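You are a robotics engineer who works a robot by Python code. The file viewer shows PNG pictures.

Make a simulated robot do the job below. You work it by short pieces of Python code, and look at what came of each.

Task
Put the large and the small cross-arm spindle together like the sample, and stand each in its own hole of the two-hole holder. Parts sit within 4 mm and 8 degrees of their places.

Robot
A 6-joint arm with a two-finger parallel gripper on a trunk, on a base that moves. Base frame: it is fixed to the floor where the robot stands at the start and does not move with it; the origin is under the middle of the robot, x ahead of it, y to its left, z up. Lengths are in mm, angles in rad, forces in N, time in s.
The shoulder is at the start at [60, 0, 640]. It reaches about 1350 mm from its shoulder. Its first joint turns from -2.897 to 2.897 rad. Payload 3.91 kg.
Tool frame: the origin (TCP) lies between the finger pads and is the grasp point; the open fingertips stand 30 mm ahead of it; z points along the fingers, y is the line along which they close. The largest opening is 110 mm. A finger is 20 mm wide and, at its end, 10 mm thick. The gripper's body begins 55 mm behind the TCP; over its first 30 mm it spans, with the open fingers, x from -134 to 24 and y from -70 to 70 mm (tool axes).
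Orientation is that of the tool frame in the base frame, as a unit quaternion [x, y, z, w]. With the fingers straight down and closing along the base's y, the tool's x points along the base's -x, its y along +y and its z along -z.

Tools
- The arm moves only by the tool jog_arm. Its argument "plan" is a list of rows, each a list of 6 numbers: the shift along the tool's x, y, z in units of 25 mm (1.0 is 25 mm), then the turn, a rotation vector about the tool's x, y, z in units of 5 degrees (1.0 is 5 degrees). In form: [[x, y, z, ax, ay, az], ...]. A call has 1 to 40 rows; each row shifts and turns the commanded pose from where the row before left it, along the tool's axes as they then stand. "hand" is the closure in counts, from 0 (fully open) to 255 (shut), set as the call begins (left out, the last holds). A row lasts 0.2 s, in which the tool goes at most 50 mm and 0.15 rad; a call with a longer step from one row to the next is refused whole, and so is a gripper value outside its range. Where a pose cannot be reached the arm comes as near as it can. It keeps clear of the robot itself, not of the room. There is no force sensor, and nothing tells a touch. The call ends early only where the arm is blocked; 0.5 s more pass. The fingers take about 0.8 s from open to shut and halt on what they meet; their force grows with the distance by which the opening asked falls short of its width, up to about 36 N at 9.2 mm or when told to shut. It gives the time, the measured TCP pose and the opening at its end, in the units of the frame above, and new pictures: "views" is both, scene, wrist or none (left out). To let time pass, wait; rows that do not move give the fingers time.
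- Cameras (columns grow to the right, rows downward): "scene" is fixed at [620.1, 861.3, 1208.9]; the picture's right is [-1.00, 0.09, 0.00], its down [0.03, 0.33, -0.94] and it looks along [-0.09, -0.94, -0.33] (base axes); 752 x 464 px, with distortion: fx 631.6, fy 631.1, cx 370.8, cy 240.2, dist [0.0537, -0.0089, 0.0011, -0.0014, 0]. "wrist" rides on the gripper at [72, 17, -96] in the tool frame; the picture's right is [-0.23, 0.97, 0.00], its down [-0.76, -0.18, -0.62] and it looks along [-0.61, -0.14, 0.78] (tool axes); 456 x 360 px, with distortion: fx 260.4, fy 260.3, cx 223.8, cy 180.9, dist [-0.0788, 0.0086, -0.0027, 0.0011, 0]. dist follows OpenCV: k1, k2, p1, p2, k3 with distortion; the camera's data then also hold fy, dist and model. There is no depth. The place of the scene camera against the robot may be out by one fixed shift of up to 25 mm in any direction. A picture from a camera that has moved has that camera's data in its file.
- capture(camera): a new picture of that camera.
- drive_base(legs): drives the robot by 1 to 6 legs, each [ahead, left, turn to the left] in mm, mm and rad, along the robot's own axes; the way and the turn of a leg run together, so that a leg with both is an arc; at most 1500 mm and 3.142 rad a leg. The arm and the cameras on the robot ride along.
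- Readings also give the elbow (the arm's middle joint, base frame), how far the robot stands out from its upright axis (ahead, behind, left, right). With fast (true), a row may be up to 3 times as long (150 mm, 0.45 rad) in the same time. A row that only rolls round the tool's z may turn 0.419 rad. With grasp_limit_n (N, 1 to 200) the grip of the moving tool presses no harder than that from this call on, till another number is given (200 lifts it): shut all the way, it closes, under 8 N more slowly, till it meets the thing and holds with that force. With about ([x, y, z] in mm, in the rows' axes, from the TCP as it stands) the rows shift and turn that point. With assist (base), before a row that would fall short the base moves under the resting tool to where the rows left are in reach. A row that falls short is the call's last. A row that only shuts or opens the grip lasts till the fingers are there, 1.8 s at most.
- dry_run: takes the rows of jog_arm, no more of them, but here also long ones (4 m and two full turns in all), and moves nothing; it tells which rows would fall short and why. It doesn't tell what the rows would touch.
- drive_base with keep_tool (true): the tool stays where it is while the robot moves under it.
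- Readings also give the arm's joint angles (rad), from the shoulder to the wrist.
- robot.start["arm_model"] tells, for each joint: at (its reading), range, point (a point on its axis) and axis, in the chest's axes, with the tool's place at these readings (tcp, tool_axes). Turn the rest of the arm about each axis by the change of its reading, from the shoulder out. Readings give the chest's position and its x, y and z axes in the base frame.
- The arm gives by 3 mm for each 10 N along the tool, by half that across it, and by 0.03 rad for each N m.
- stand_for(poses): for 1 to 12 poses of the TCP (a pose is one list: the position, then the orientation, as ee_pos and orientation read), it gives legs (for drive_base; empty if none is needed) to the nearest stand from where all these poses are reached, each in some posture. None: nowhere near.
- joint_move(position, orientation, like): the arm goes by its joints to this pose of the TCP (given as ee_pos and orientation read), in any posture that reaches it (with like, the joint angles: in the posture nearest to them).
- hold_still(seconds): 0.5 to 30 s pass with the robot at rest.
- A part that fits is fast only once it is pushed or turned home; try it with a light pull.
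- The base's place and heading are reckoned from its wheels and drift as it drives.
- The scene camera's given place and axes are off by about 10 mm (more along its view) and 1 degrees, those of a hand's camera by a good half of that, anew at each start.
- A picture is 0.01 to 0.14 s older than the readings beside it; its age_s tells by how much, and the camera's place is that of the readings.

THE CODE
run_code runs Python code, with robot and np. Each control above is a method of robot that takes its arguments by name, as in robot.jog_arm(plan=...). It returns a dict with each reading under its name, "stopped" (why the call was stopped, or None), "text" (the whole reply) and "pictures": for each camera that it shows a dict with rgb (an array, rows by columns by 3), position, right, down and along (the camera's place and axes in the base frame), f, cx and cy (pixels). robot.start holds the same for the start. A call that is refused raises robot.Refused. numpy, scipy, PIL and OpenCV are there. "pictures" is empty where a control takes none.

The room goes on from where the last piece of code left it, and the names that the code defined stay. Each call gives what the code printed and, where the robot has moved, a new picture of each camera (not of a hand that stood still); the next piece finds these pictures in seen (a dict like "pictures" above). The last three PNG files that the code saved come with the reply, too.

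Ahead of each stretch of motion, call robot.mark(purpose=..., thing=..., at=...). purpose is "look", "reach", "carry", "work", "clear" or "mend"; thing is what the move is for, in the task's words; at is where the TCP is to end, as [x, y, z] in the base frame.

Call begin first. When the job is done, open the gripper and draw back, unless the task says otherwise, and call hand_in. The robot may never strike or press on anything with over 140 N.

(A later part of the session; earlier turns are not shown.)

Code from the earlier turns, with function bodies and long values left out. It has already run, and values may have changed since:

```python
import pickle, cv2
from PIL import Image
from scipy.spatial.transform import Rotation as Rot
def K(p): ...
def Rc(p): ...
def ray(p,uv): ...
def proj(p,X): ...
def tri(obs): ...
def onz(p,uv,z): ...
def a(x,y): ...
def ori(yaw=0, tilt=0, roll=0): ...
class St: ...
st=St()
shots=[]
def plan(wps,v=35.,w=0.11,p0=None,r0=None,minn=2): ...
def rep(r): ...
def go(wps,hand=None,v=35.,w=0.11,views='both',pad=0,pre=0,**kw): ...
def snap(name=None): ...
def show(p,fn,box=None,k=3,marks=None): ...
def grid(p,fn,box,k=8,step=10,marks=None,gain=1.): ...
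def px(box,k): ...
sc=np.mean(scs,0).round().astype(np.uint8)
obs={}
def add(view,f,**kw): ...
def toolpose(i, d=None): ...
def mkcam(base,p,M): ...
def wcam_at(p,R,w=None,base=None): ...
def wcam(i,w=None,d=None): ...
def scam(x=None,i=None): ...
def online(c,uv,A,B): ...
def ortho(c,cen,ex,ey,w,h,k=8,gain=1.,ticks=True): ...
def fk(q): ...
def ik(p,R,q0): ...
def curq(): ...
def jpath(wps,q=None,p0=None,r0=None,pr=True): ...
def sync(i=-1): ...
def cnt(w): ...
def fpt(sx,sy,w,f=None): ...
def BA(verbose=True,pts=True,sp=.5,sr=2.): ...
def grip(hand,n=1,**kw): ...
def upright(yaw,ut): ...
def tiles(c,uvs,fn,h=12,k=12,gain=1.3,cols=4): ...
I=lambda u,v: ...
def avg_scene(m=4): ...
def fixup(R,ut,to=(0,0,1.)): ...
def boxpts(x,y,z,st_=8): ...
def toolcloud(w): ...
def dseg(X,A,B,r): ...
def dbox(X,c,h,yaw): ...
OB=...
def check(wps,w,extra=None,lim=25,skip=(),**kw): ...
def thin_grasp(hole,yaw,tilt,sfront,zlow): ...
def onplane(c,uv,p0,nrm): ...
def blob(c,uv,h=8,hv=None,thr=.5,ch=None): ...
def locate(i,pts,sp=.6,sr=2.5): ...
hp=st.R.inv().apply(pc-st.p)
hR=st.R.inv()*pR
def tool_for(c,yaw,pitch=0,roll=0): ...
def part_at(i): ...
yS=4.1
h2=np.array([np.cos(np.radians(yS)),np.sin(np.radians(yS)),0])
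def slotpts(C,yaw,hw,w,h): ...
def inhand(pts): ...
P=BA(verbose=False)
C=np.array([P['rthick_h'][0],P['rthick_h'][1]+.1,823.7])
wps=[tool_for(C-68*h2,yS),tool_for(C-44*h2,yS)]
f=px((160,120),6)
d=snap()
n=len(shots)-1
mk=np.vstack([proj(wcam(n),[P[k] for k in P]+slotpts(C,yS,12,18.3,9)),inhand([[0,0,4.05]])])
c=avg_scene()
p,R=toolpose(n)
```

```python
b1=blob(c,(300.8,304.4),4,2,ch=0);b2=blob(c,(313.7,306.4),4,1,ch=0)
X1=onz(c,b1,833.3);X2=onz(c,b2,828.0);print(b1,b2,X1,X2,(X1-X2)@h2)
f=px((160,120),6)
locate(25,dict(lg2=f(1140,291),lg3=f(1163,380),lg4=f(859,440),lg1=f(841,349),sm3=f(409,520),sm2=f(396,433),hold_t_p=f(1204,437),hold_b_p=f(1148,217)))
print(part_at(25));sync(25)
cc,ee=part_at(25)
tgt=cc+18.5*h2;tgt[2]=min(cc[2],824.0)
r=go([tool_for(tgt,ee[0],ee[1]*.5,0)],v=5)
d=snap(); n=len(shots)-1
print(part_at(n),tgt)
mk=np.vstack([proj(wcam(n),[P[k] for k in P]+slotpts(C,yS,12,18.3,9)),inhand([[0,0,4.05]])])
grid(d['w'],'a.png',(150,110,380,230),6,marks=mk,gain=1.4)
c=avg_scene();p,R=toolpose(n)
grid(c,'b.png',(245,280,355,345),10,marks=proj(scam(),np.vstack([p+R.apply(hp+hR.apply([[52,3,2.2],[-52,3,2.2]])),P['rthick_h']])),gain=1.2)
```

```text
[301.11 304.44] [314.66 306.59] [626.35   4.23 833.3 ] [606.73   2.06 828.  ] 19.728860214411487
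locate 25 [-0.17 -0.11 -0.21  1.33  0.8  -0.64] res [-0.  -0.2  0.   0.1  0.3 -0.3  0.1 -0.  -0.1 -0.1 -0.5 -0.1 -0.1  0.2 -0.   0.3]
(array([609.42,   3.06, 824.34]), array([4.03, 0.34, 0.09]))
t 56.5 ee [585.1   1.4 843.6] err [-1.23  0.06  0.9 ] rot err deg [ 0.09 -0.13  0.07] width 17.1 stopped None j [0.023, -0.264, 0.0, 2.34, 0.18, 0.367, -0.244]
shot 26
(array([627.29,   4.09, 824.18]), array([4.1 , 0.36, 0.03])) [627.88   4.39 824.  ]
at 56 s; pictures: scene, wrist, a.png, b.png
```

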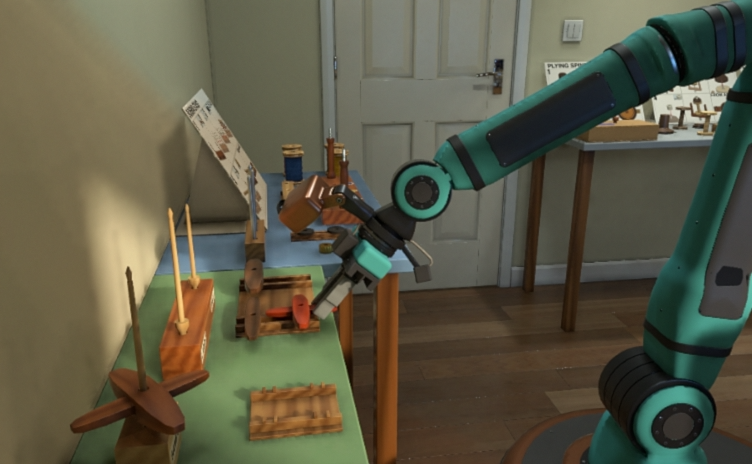

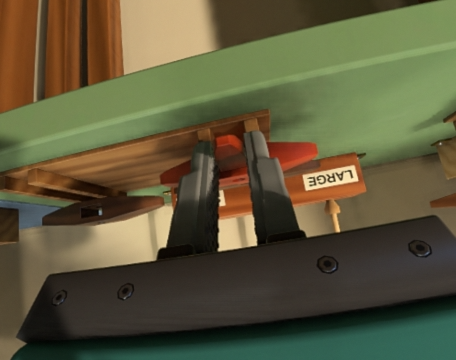

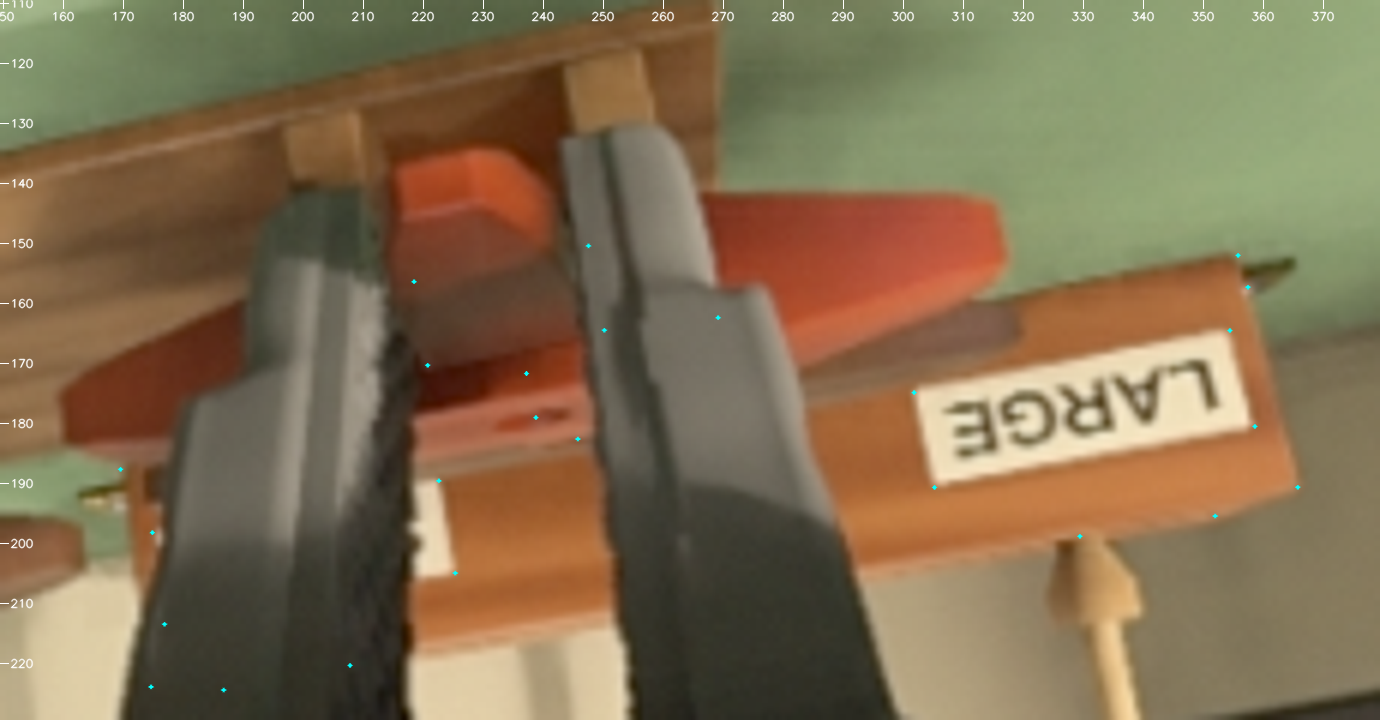

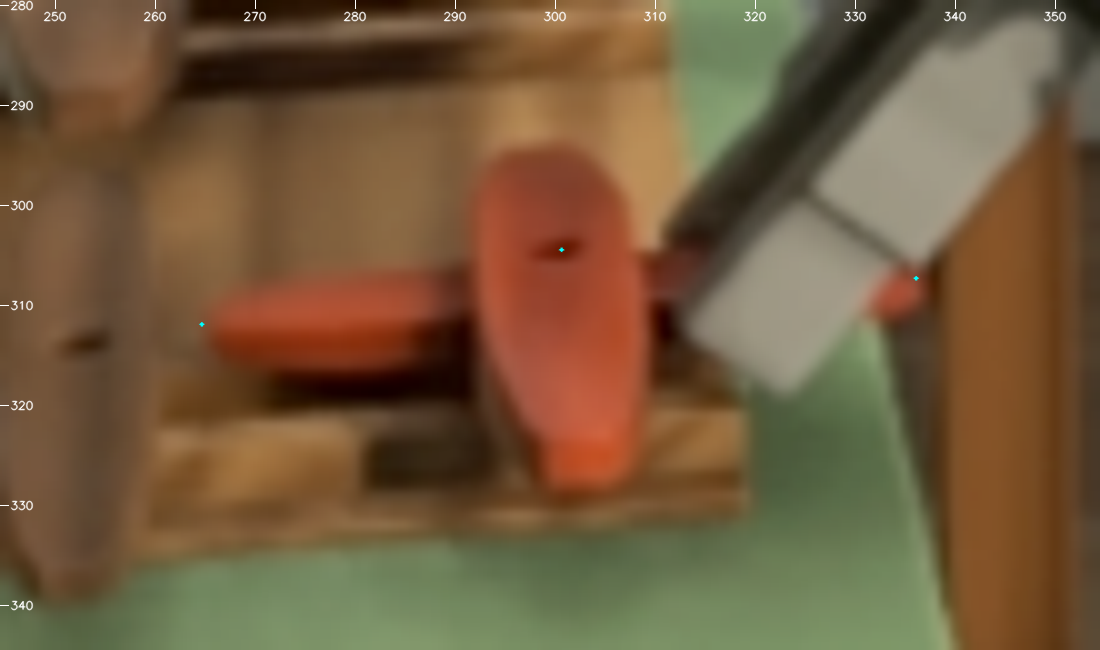

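```python
def redness(A): A=A.astype(float);return A[...,0]-1.6*A[...,1]
A=ortho(c,C,(-h2[0],-h2[1],0),(0,0,1),130,30,10);Image.fromarray(A).save('a.png')
rd=redness(ortho(c,C,(-h2[0],-h2[1],0),(0,0,1),130,30,10,ticks=False))
for row in (130,150,170):
    pr=rd[row-8:row+8].mean(0);xs=np.where(pr>20)[0];print(row,(xs[0]/10-65),(xs[-1]+1)/10-65)
for row in (20,40,250,280):
    pr=rd[row-8:row+8].mean(0);xs=np.where(pr[500:800]>20)[0]+500;print('thick',row,(xs[0]/10-65),(xs[-1]+1)/10-65)
c0=scam();c0['rgb']=sc
rd0=redness(ortho(c0,C,(-h2[0],-h2[1],0),(0,0,1),130,30,10,ticks=False))
for row in (20,40,250,280):
    pr=rd0[row-8:row+8].mean(0);xs=np.where(pr[500:800]>20)[0]+500;print('thick before',row,(xs[0]/10-65),(xs[-1]+1)/10-65)
grid(c,'b.png',(160,195,200,235),20,gain=1.1)
```

```text
130 -51.2 51.0
150 -51.4 55.099999999999994
170 -51.1 54.3
thick 20 -13.100000000000001 10.099999999999994
thick 40 -13.100000000000001 10.5
thick 250 -10.799999999999997 13.900000000000006
thick 280 -9.899999999999999 13.299999999999997
thick before 20 -11.700000000000003 10.0
thick before 40 -11.899999999999999 10.299999999999997
thick before 250 -9.799999999999997 13.700000000000003
thick before 280 -9.100000000000001 13.599999999999994
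at 56 s; pictures: a.png, b.png
```

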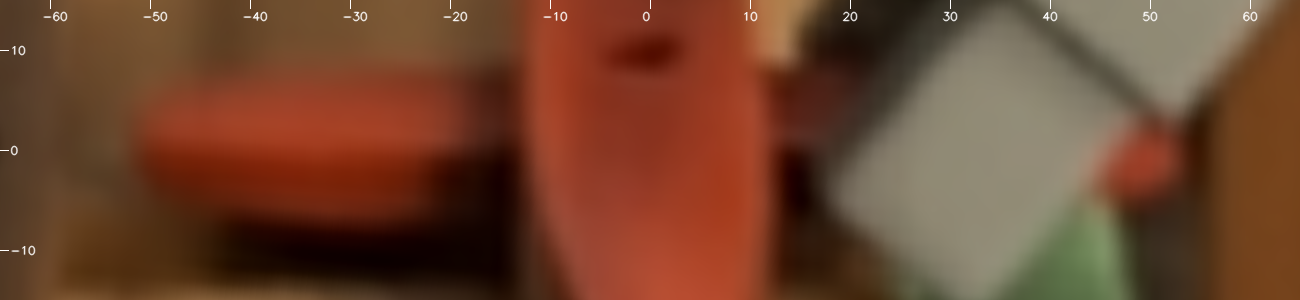

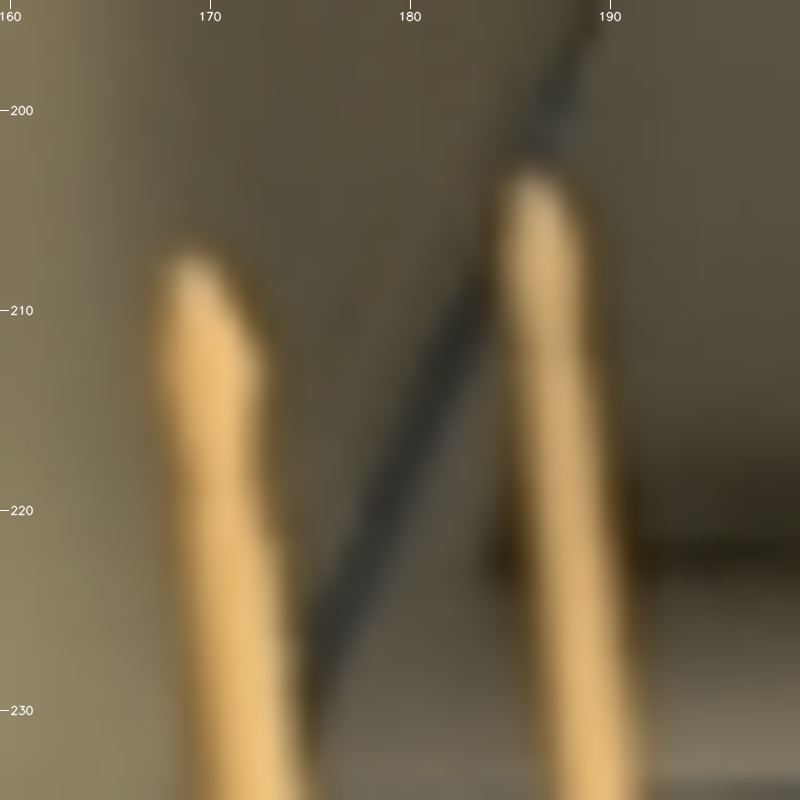

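```python
fs=px((160,195),20)
add('S',fs,Sst_top=(531,172),Lst_top=(190,250))
f=px((150,110),6)
add(26,f,lg2=(1228,329),lg3=(1251,424),lg4=(932,486),lg1=(914,390),sm3=(453,572),sm2=(441,478),hold_t_p=(1296,487),hold_b_p=(1237,252))
P=BA(verbose=False);print(P['Sst_top'],P['Lst_top'],P['holeS'],P['holeL'])
sync(26);cc,ee=part_at(26);print(cc,ee)
via=np.array([706,-40,962.])
print(proj(wcam_at(*tool_for(via,yS)),[P['Sst_top'],P['Lst_top']]))
cross=hp+hR.apply(np.vstack([boxpts((-52,52),(-8.5,8.5),(-4,4),4),boxpts((-12,12),(-52,52),(-10,10),4)]))
wps=[tool_for(cc+1.1*h2+[0,0,18],yS),tool_for((660,-15,905),yS),tool_for(via,yS)]
check(wps,17,extra=cross,skip=('rthin','rthick'))
```

```text
[786.15 -43.87 978.01] [ 774.81  105.6  1013.27] [785.32 -43.54 846.7 ] [775.22 105.31 846.63]
[627.23   4.13 824.35] [4.11 0.38 0.03]
[[239.25 203.6 ]
 [413.2  211.83]]
7 rows {('fing', 'rack'): (14.0, 0), ('held', 'rack'): (13.8, 0), ('held', 'bthin'): (11.8, 0), ('held', 'Sstand'): (24.5, 6)}
at 56 s; pictures: none, as the robot has not moved
```

```python
def go2(segs,hand=None,**kw):
    rows=[];p0,r0=st.p,st.R
    for wps_,v,w in segs:
        rw,poses=plan(wps_,v,w,p0=p0,r0=r0);rows+=rw;p0,r0=poses[-1]
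    assert len(rows)<=40,len(rows)
    args=dict(plan=rows,views='both',**kw)
    if hand is not None: args['hand']=int(hand)
    r=robot.jog_arm(**args);st.p,st.R=p0,r0;st.last=r;rep(r);return r
robot.mark(purpose='carry',thing='cross of the small spindle',at=[float(x) for x in wps[-1][0]])
r=go2([([(st.p+1.1*h2,st.R)],5,.1),(wps,20,.1)])
d=snap(); n=len(shots)-1
print(part_at(n))
mk=np.vstack([proj(wcam(n),[P[k] for k in P]),inhand([[0,0,9.3]])])
grid(d['w'],'a.png',(0,0,456,260),3,marks=mk,gain=1.2)
grid(d['w'],'c.png',(200,130,280,230),10,marks=mk,gain=1.2)
c=avg_scene();p,R=toolpose(n)
grid(c,'b.png',(170,185,290,255),10,marks=proj(scam(),np.vstack([p+R.apply(hp+hR.apply([[52,3,2.2],[-52,3,2.2],[0,0,9.3]])),P['Sst_top']])),gain=1.2)
```

```text
t 59.4 ee [663.7 -42.9 978.1] err [-0.81  0.2  -2.72] rot err deg [ 0.12  0.32 -0.11] width 17.1 stopped None j [0.112, -0.192, 0.0, 2.014, 0.204, 0.641, -0.309]
shot 27
(array([705.95, -39.18, 959.32]), array([ 4.05, -0.24,  0.13]))
at 59 s; pictures: scene, wrist, a.png, c.png, b.png
```

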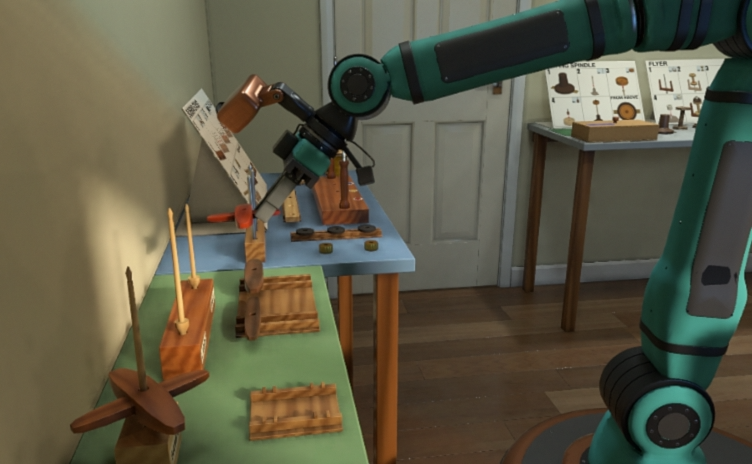

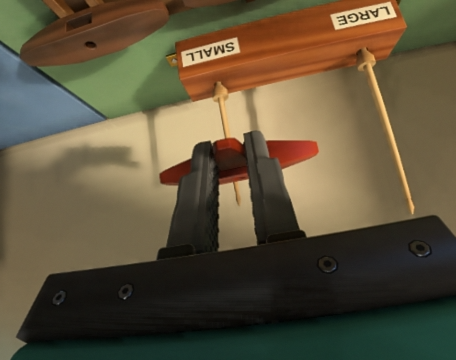

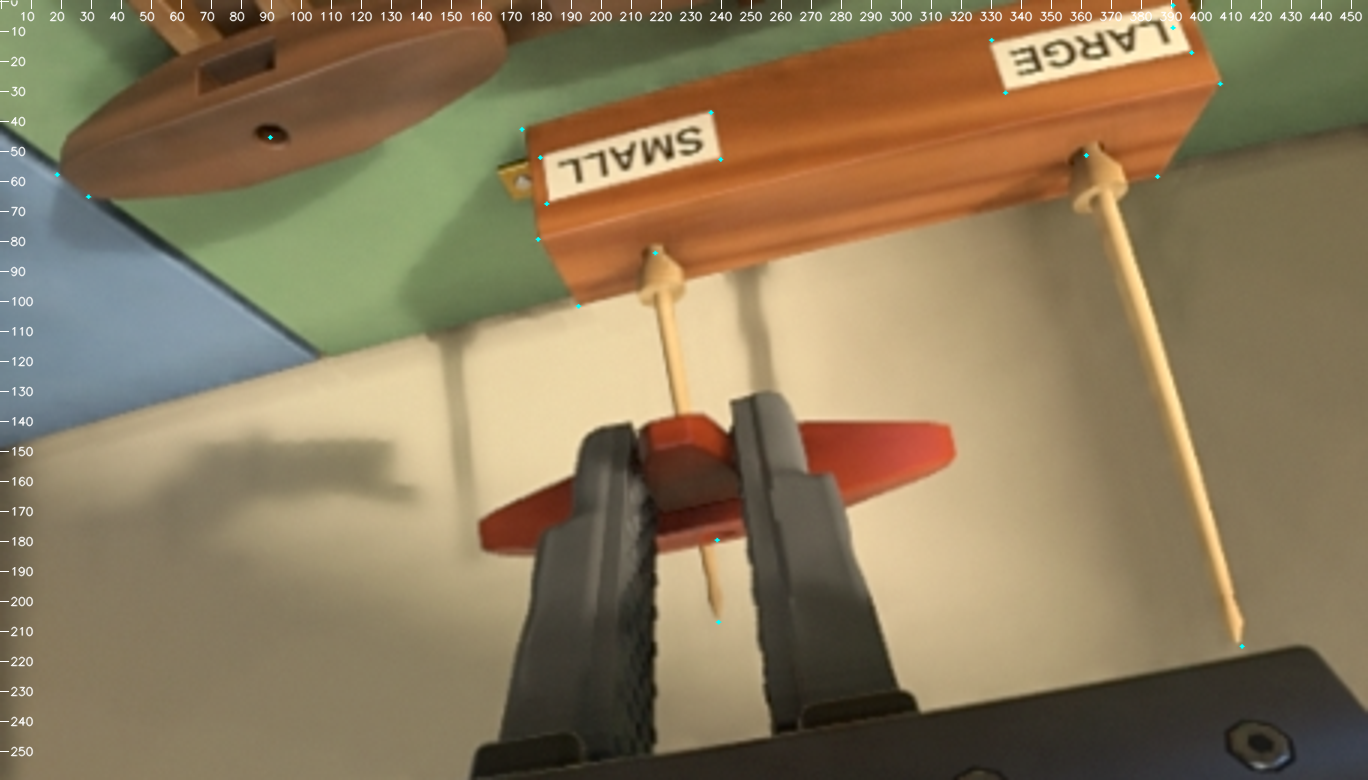

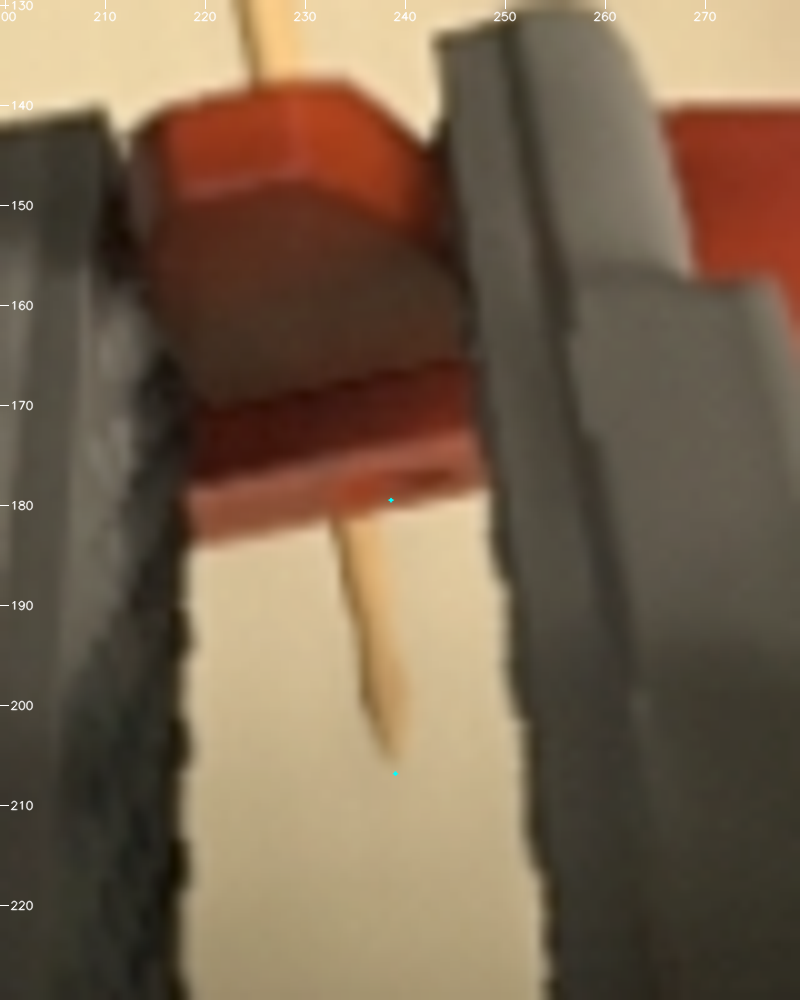

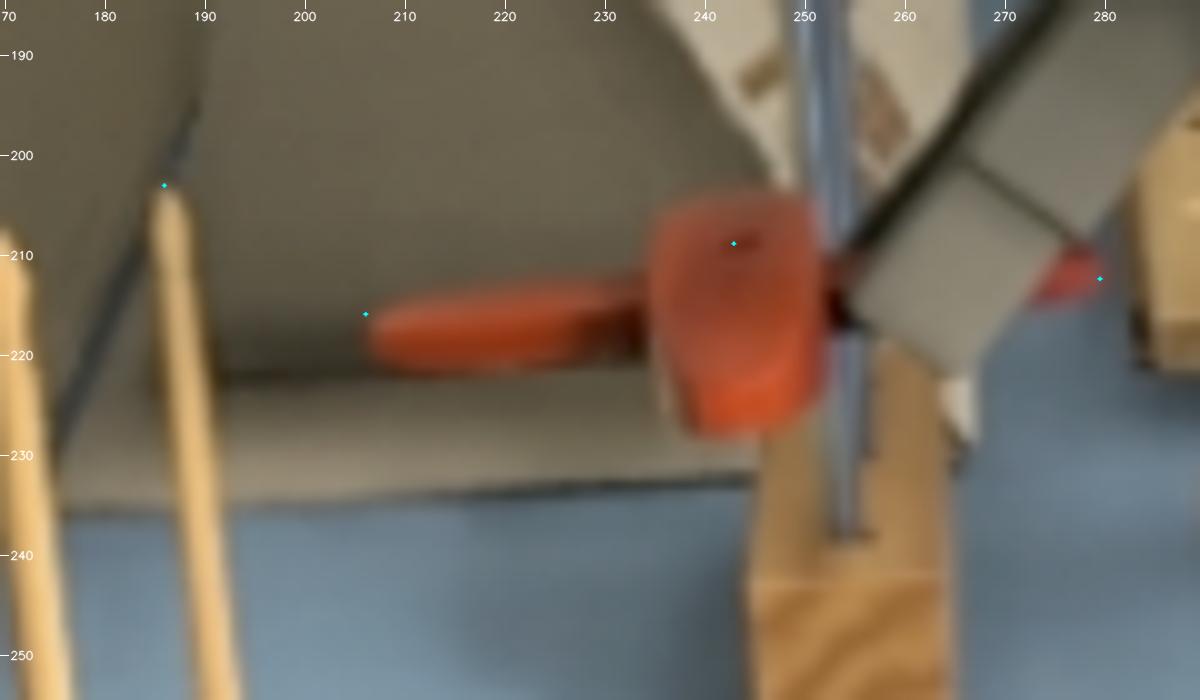

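```python
r=robot.hold_still(seconds=0.5);print(r['time_s'],r['width'])
w2=robot.capture(camera='wrist')['pictures']['wrist']
ims=[shots[22]['w'],shots[24]['w'],shots[26]['w'],shots[27]['w'],w2]
A=np.hstack([np.array(Image.fromarray((255*(q['rgb']/255.)**(1/1.5)).astype(np.uint8)).crop((210,128,252,192)).resize((42*7,64*7),Image.BICUBIC)) for q in ims])
for v in range(130,192,10): cv2.line(A,(0,int((v-128+.5)*7)),(A.shape[1],int((v-128+.5)*7)),(255,255,0),1)
Image.fromarray(A).save('a.png')
```

```text
59.9 17.1
at 60 s; pictures: scene, wrist, a.png
```

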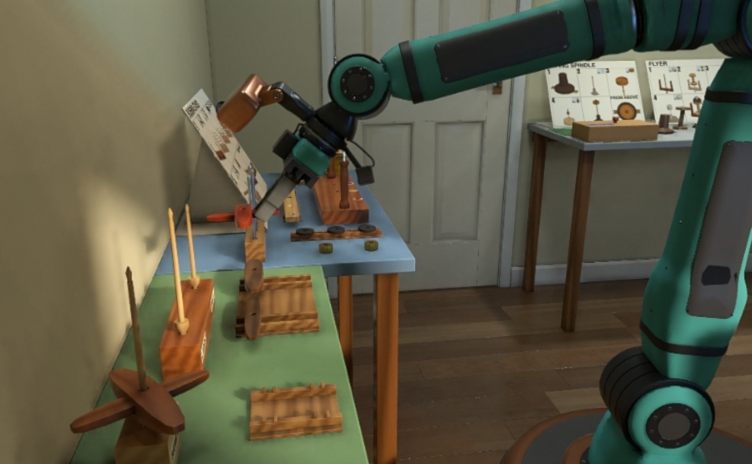

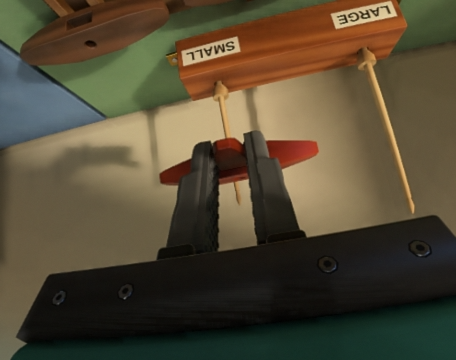

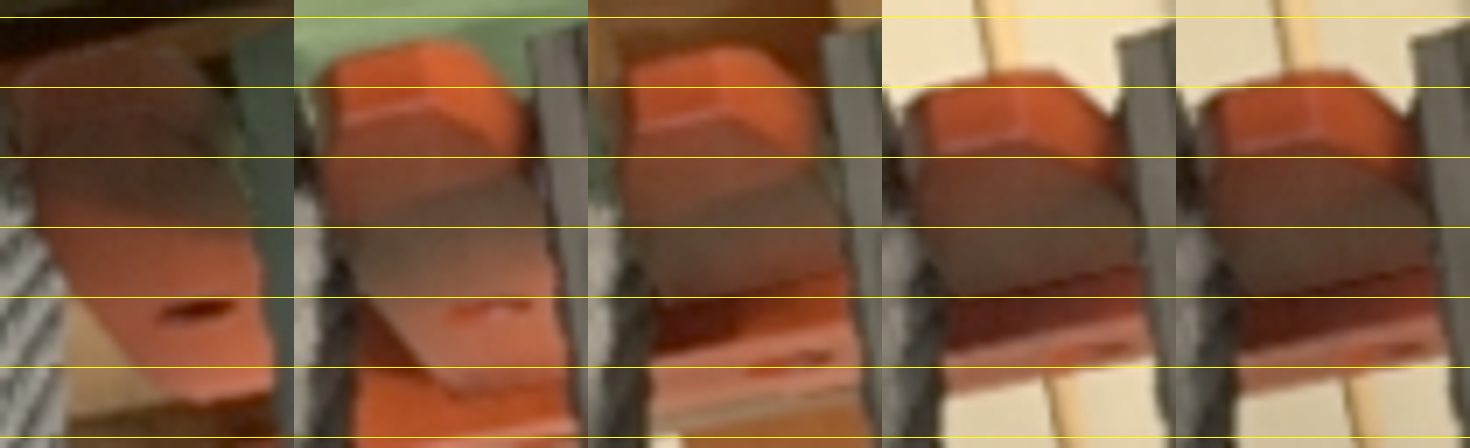

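```python
f=px((0,0),3)
add(27,px((200,130),10),Sst_top=(391,762))
add(27,f,Lst_top=(1240,644),bthick_h=(271,135),sm1=(543,157),sm2=(713,111),sm3=(722,157),sm4=(549,202),lg1=(992,39),lg4=(1006,90),lg3=(1191,50),hold_t_p=(1220,82),hold_t_m=(540,237),hold_t_mp=(580,304))
P=BA(pts=['Sst_top','Lst_top','holeS','holeL','bthick_h'])
def repitch(deg,spiv):
    global hp,hR
    piv=hp+hR.apply([spiv,0,0]);hR=hR*Rot.from_euler('y',deg,degrees=True);hp=piv-hR.apply([spiv,0,0])
hp0,hR0=hp.copy(),hR
repitch(3.2,-18)
print(inhand([[-52,3,2.2],[-52,-3,2.2],[0,0,9.2]]),part_at(27))
sync(27)
T=P['Sst_top']
over=np.array([T[0],T[1],T[2]+10+5])
wps=[tool_for((722,-42,T[2]+17),yS),tool_for(over+[-20,-1,5],yS),tool_for(over,yS)]
cross=hp+hR.apply(np.vstack([boxpts((-52,52),(-8.5,8.5),(-4,4),4),boxpts((-12,12),(-52,52),(-10,10),4)]))
check(wps,17,extra=cross,skip=('rthin','rthick'),v=15)
```

```text
w [ 6.85 -2.8  -1.86 -8.08 -5.7   5.74] sd [0.33 0.21 0.43 1.   1.47 1.1 ]
s [-20.57  -3.71  11.93  -8.23   0.97   6.77] sd [1.65 1.54 2.05 1.96 2.46 1.58]
f [-0.44  0.76 -0.93] [0.15 0.16 0.47]
0 [-0.23 -0.02 -0.01  0.04 -0.03 -1.12]
1 [ 0.24 -0.94 -0.13 -0.12  2.75  0.58]
2 [ 0.07  0.1   0.09 -0.61  0.95  0.77]
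3 [ 0.09  0.48 -0.08 -0.52 -0.28 -1.31]
4 [ 0.38 -0.17 -0.34 -0.3  -0.11  0.29]
6 [-0.41 -0.07 -0.29  0.39  0.44 -1.79]
7 [-0.05  0.29 -0.1   0.84  0.1  -0.  ]
10 [ 0.19  0.21  0.81  0.48  0.9  -0.02]
11 [ 0.29 -0.08 -0.48  0.41  0.61 -0.51]
12 [-0.34  0.14  0.37  0.05 -0.91  2.67]
14 [-0.7   0.25 -0.06  0.52  1.24 -0.88]
18 [ 0.07 -0.28 -0.    0.58 -0.48  0.13]
19 [ 0.3  -0.13 -0.01  0.53 -0.54 -0.34]
23 [ 0.15  0.1  -0.09  0.15  0.35  0.03]
26 [-0.01  0.1   0.08 -0.21 -0.28  0.31]
27 [-0.2  -0.24  0.48 -0.52 -0.15 -0.5 ]
rms 0.31351342331765064
  res hold_t_p 1 [-0.45 -0.73]
  res collarS 1 [0.16 0.88]
  res rail_a 14 [-0.23  0.89]
  res tip 5 [-0.29  0.97]
holeL [775.22 105.39 846.49] [0.54 0.51 0.67]
bthick_h [ 707.14 -139.64  836.28] [0.37 0.43 0.46]
holeS [785.34 -43.47 846.55] [0.47 0.55 0.79]
Lst_top [ 775.22  105.34 1012.98] [0.57 0.41 0.51]
Sst_top [786.45 -44.14 977.44] [0.56 0.4  0.53]
[[230.46 146.73]
 [217.78 149.37]
 [238.39 177.98]] (array([705.72, -39.45, 958.81]), array([ 4.02, -3.43,  0.1 ]))
9 rows {('held', 'Sstand'): (0.5, 8), ('fing', 'Sstand'): (20.0, 8)}
at 60 s; pictures: none, as the robot has not moved
```

```python
robot.mark(purpose='carry',thing='cross of the small spindle',at=[float(x) for x in wps[-1][0]])
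r=go(wps,v=15)
d=snap(); n=len(shots)-1
print(part_at(n),over)
mk=np.vstack([proj(wcam(n),[P[k] for k in P]),inhand([[0,0,9.2],[-52,3,2.2],[-52,-3,2.2]]),proj(wcam(n),[T+(P['holeS']-T)*t for t in(.2,.4,.6,.8)])])
grid(d['w'],'a.png',(140,0,456,230),4,marks=mk,gain=1.2)
c=avg_scene();p,R=toolpose(n)
grid(c,'b.png',(140,170,240,230),12,marks=proj(scam(),np.vstack([p+R.apply(hp+hR.apply([[52,3,2.2],[-52,3,2.2],[0,0,9.2]])),P['Sst_top']])),gain=1.2)
```

```text
t 62.2 ee [ 744.7  -47.2 1011.6] err [0.75 0.11 1.69] rot err deg [-0.23  0.06 -0.09] width 0.0 stopped None j [0.105, -0.079, 0.0, 1.864, 0.211, 0.616, -0.309]
shot 28
(array([786.94, -44.91, 993.74]), array([ 4.  , -0.08, -0.23])) [786.45 -44.14 992.44]
at 62 s; pictures: scene, wrist, a.png, b.png
```

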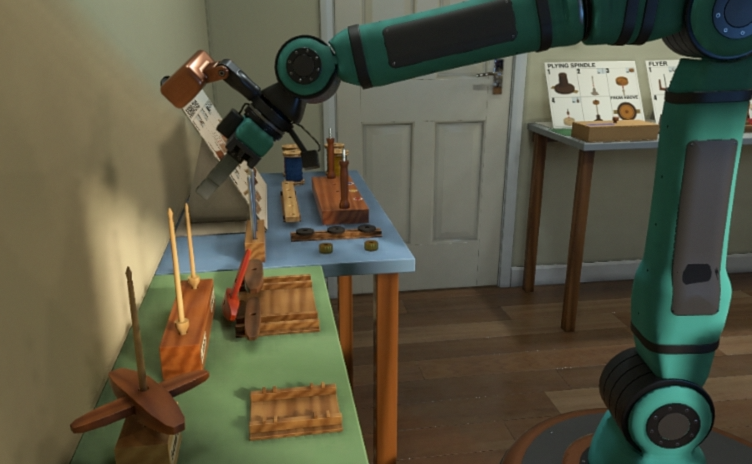

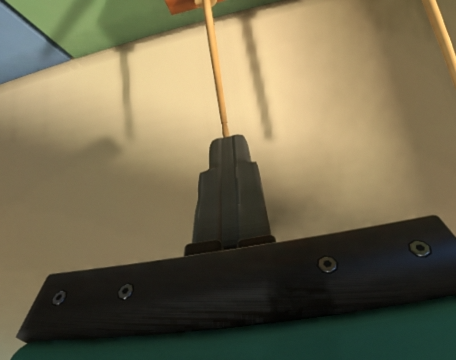

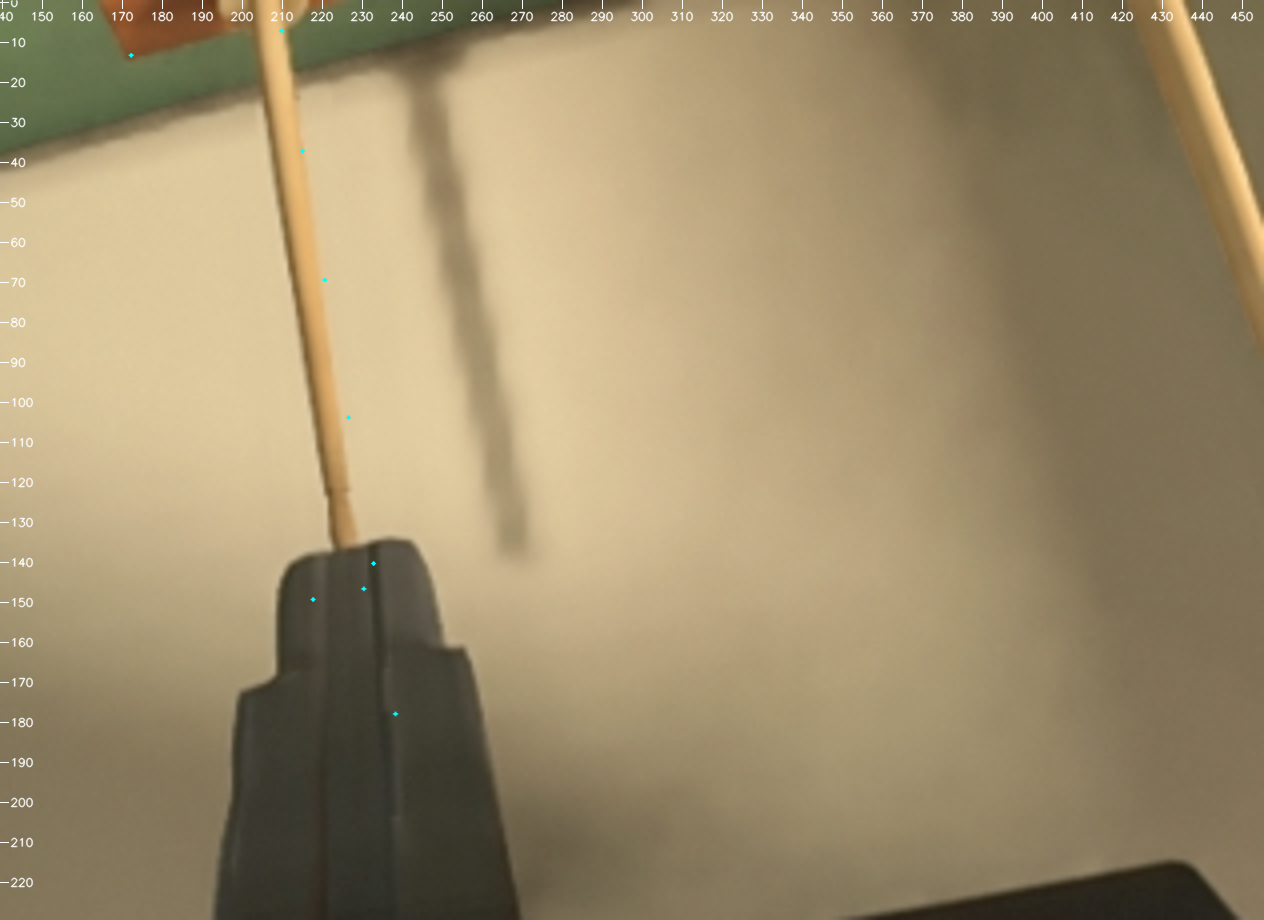

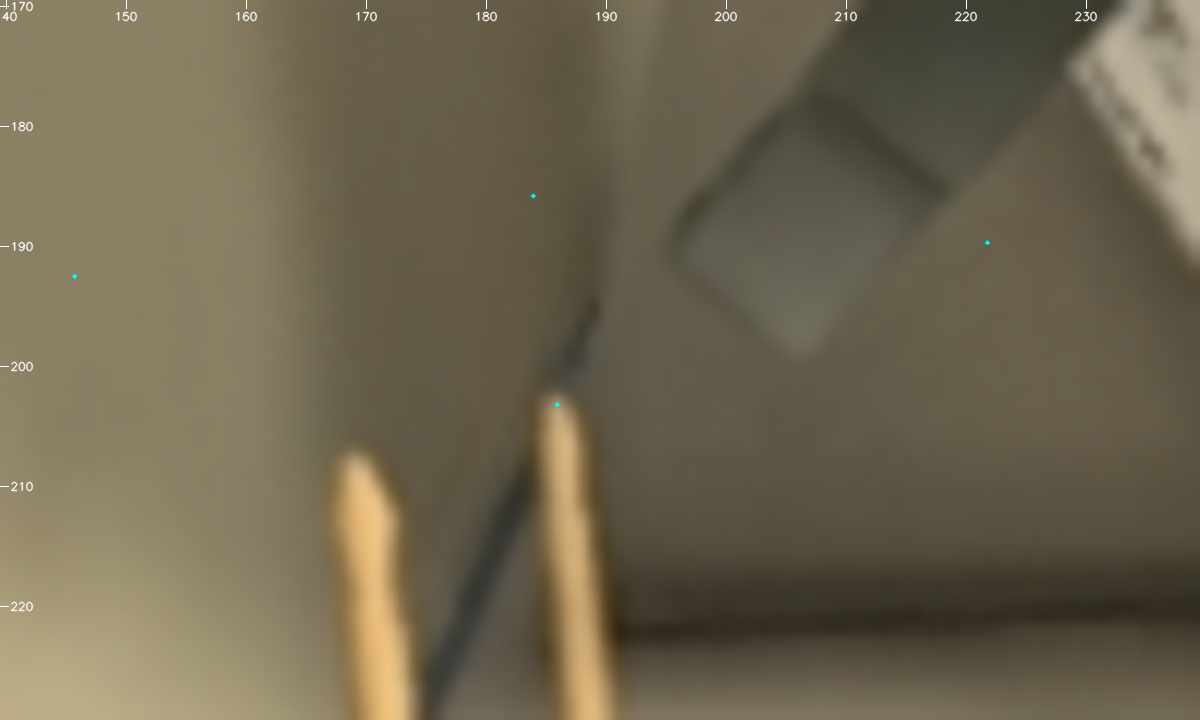

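```python
c=avg_scene(6);sc28=c['rgb']
grid(c,'a.png',(185,235,295,350),11,gain=1.3)
grid(sc,'b.png',(185,235,295,350),11,gain=1.3)
print(robot.capture(camera='scene')['text'])
```

```text
taken
at 62 s; pictures: a.png, b.png
```

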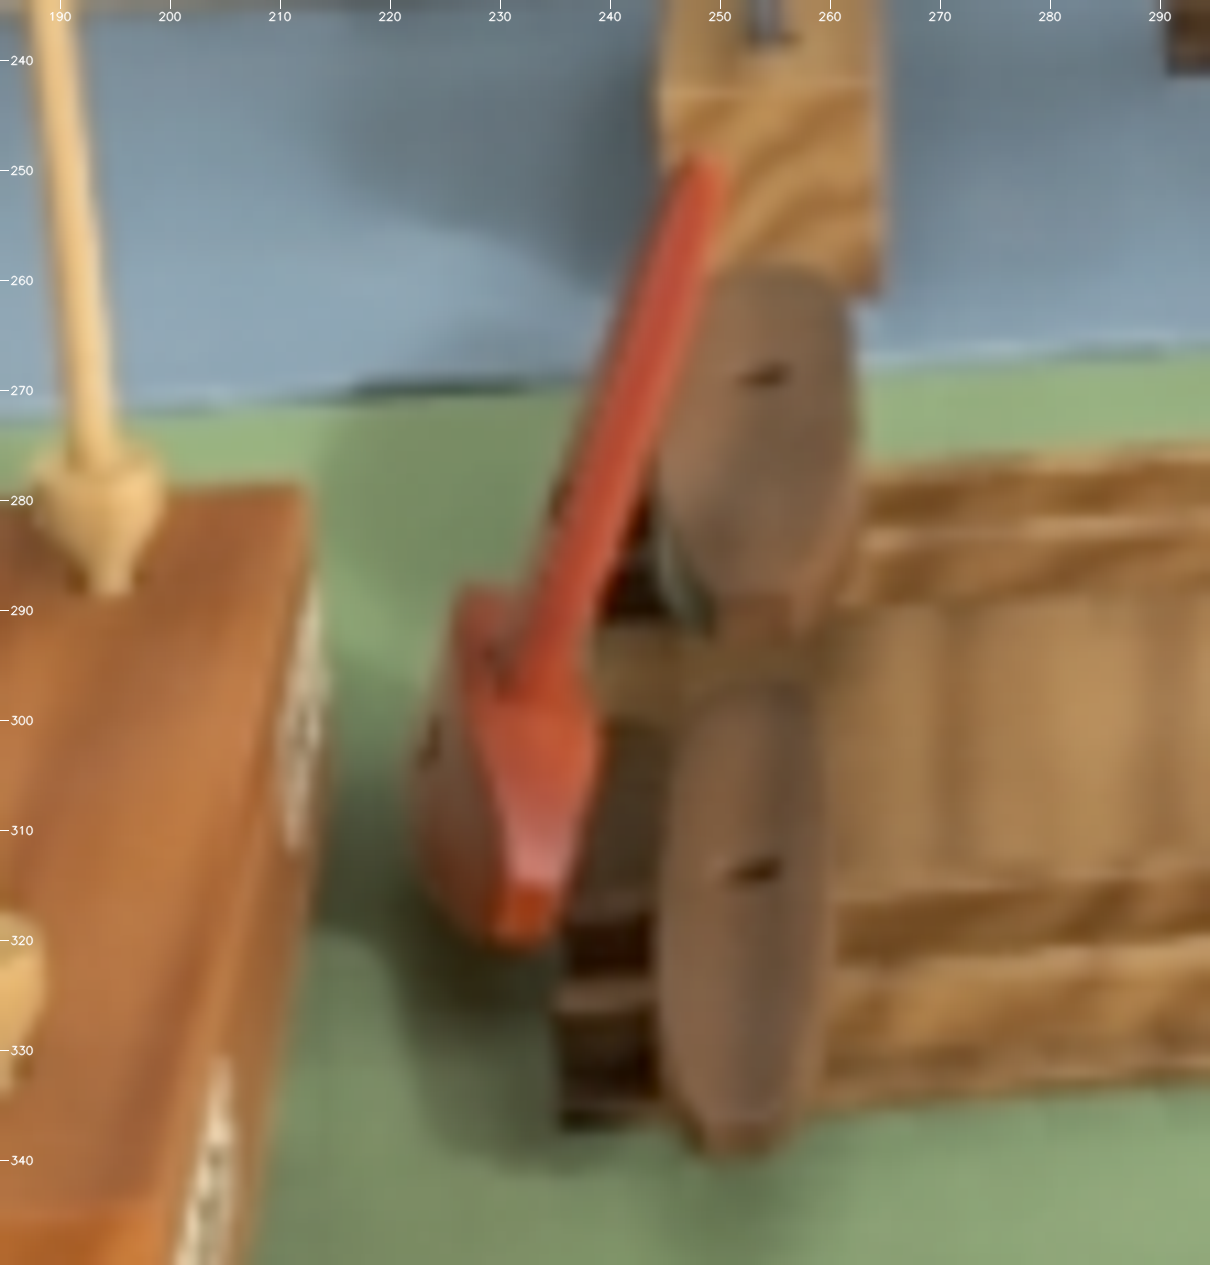

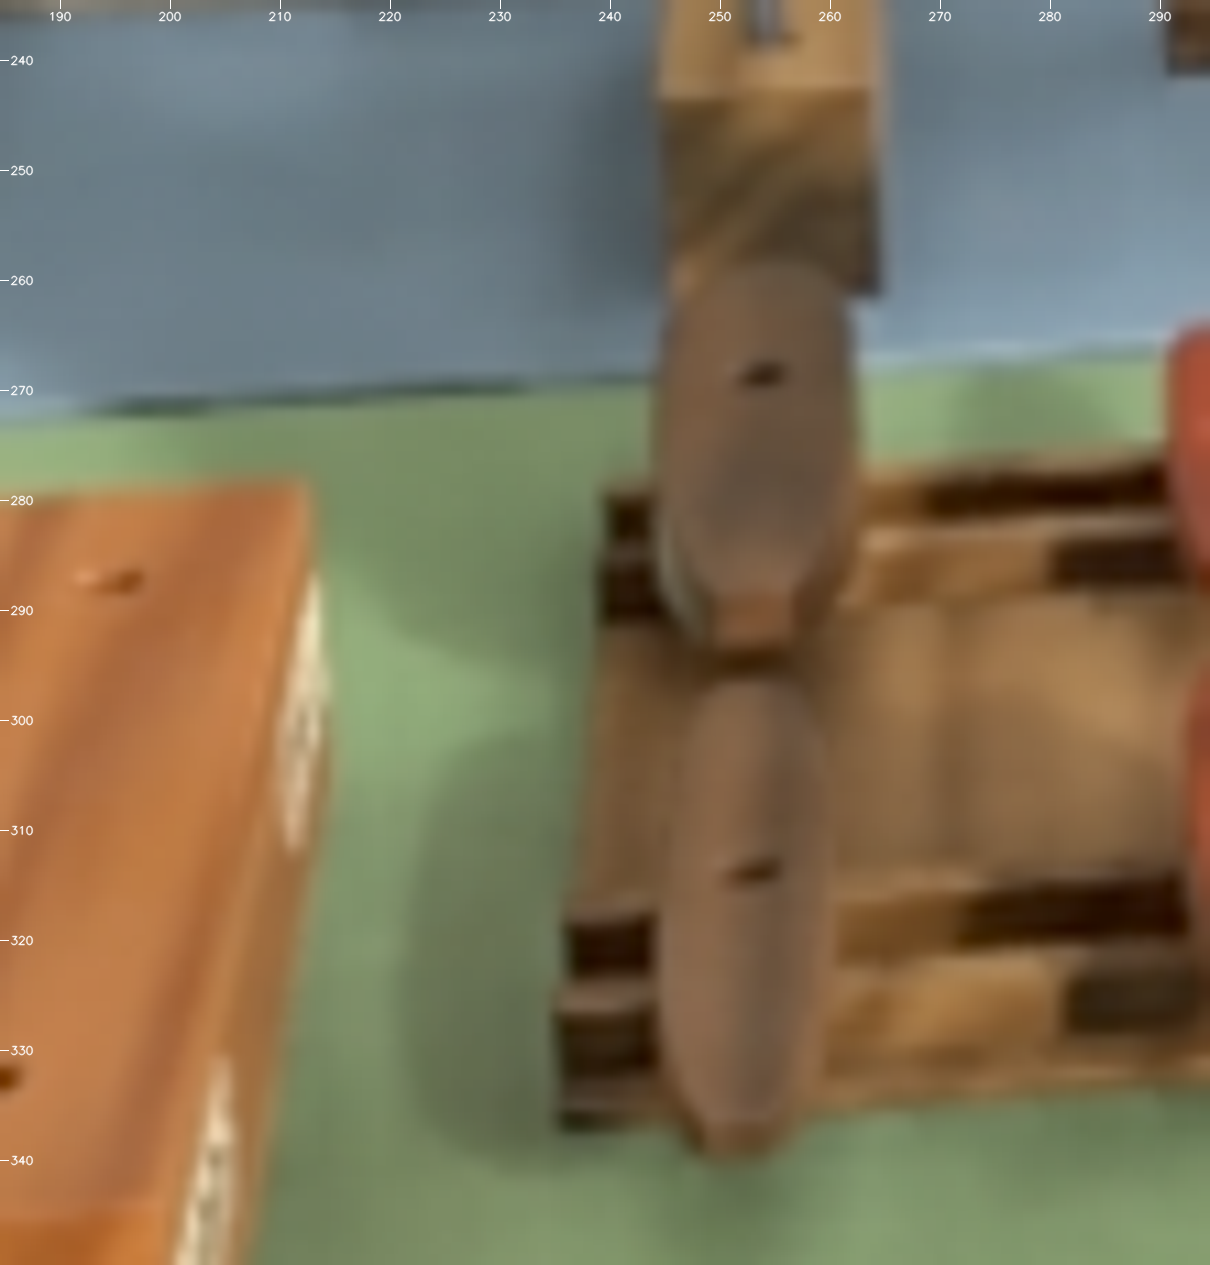

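```python
SC=scam();fs=px((185,235),11)
for nm,q in dict(top=(708,155),thick_near=(522,915),thick_far=(490,592),hole=(432,742)).items():
    o,dv=ray(SC,fs(*q));print(nm,[(o+dv*(y-o[1])/dv[1]).round(1).tolist() for y in ((-40,-55,-70) if nm in('top','hole') else ((10,-5,-20) if 'near' in nm else (-90,-105,-120)))])
T_=[]
for i in (0,24):
    p,R=toolpose(i);c_=scam(i=i)
    T_.append(ortho(c_,p+R.apply([-20,0,-60]),R.apply([1,0,0]),R.apply([0,0,-1]),280,220,4,gain=1.5))
for A in T_:
    for x in range(-150,121,25): cv2.line(A,(int((x+20+140)*4),0),(int((x+20+140)*4),880),(255,255,0) if x==0 else (120,120,120),1)
    for z in range(-150,51,25): cv2.line(A,(0,int((z+60+110)*4)),(1120,int((z+60+110)*4)),(255,255,0) if z==0 else (120,120,120),1)
Image.fromarray(T_[0]).save('a.png');Image.fromarray(T_[1]).save('b.png')
```

```text
top [[701.4, -40.0, 906.8], [703.2, -55.0, 901.6], [704.9, -70.0, 896.3]]
thick_near [[726.0, 10.0, 819.1], [728.3, -5.0, 812.0], [730.5, -20.0, 804.9]]
thick_far [[742.1, -90.0, 823.3], [744.3, -105.0, 817.0], [746.6, -120.0, 810.7]]
hole [[743.9, -40.0, 822.2], [746.3, -55.0, 815.5], [748.7, -70.0, 808.9]]
at 62 s; pictures: a.png, b.png
```

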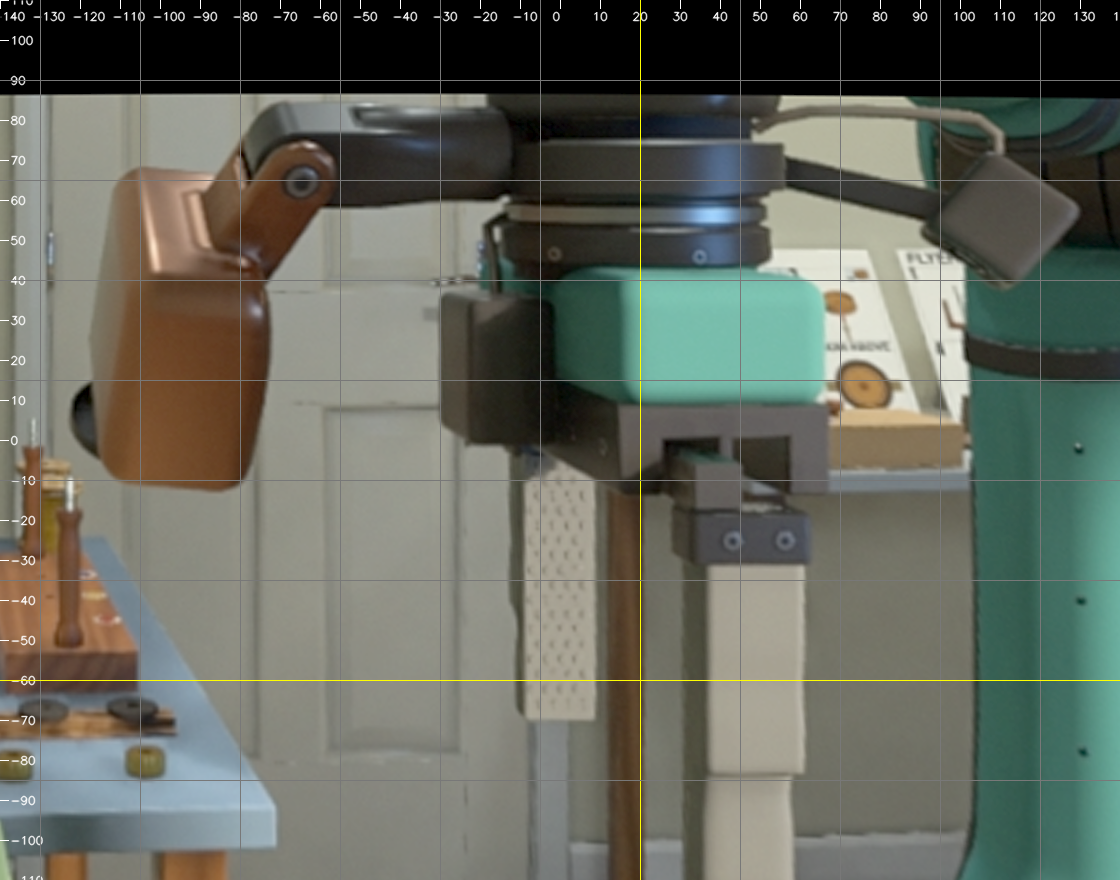

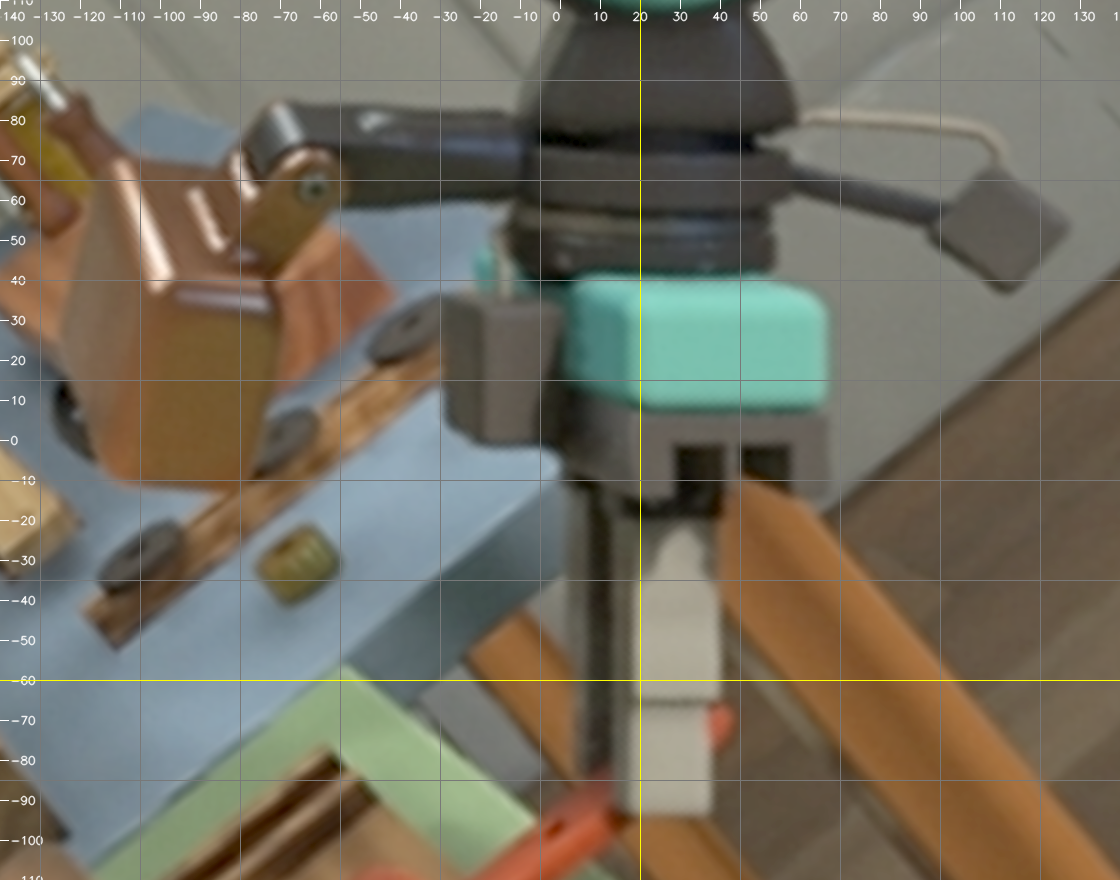

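```python
OB.pop('rthin');OB.pop('rthick')
OB['redpair']=lambda X:np.minimum(dseg(X,(738,-50,805),(704,-52,900),9),dseg(X,(729,-5,815),(741,-92,815),14))
def thin_grasp2(hole,yaw,tilt,sfront,zfront):
    R=ori(yaw,tilt);hd=np.array([np.cos(np.radians(yaw)),np.sin(np.radians(yaw)),0])
    fc=np.array([hole[0],hole[1],zfront])-hd*sfront
    return fc-R.apply([-10,0,29.5]),R
c6=wcam(6);f=px((290,0),6)
e1=onz(c6,f(85,941),821.3);e2=onz(c6,f(508,418),821.3);print(e1,e2,np.degrees(np.arctan2(*(e2-e1)[[1,0]])))
gp,gR=thin_grasp2(P['bthin_h'],-85.8,15,16.2,816.3);print(gp)
sync(28)
via=(np.array([665,-20,945.]),ori(-18,22))
pre=gp+[-2,12,38]
print(proj(wcam_at(*via),[(703,-52,903),(738,-50,805),(729,-5,815),(741,-92,815)]))
check([via],36);check([(pre,gR),(gp,gR)],36,p0=via[0],r0=via[1]);jpath([via,(pre,gR)])
```

```text
[691.32  77.27 821.3 ] [702.3  -57.94 821.3 ] -85.35687209004341
[693.96  43.11 842.21]
[[212.33 166.73]
 [225.39 100.52]
 [264.09  80.49]
 [193.99 126.18]]
7 rows {('fing', 'redpair'): (23.5, 5)}
14 rows {('rail', 'Lstand'): (21.2, 12), ('fing', 'rack'): (0.7, 13), ('fing', 'bthin'): (7.6, 13), ('fing', 'table'): (10.1, 13), ('fing', 'redpair'): (19.2, 13), ('prot', 'redpair'): (15.6, 13)}
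18 end [-0.17  0.11  1.82 -0.27  1.25  1.76] min [-0.17 -0.11  1.82 -0.31  0.62 -0.31] max [0.1  0.11 1.94 0.21 1.25 1.76] step [0.02 0.02 0.02 0.09 0.07 0.15]
at 62 s; pictures: none, as the robot has not moved
```

```python
robot.mark(purpose='reach',thing='thin arm of the large spindle',at=[float(x) for x in gp])
r=go([((700,-38,985),ori(-2,36)),via],hand=cnt(55))
d=snap(); n=len(shots)-1
grid(d['w'],'a.png',(140,40,340,230),6,marks=proj(wcam(n),[P[k] for k in P]),gain=1.3)
r=go([(pre,gR)],hand=cnt(38))
d=snap(); n=len(shots)-1
grid(d['w'],'b.png',(100,20,380,260),5,marks=proj(wcam(n),[P[k] for k in P]),gain=1.3)
```

```text
t 64.0 ee [666.  -18.3 945.5] err [1.  1.7 0.5] rot err deg [-0.17 -0.16  0.03] width 55.3 stopped None j [-0.01, -0.098, 0.0, 1.93, -0.15, 0.942, 0.389]
shot 29
t 67.1 ee [692.2  55.9 882.1] err [0.24 0.79 1.89] rot err deg [ 0.21 -0.06  0.22] width 38.1 stopped None j [-0.171, 0.098, 0.0, 1.822, -0.272, 1.257, 1.759]
shot 30
at 67 s; pictures: scene, wrist, a.png, b.png
```

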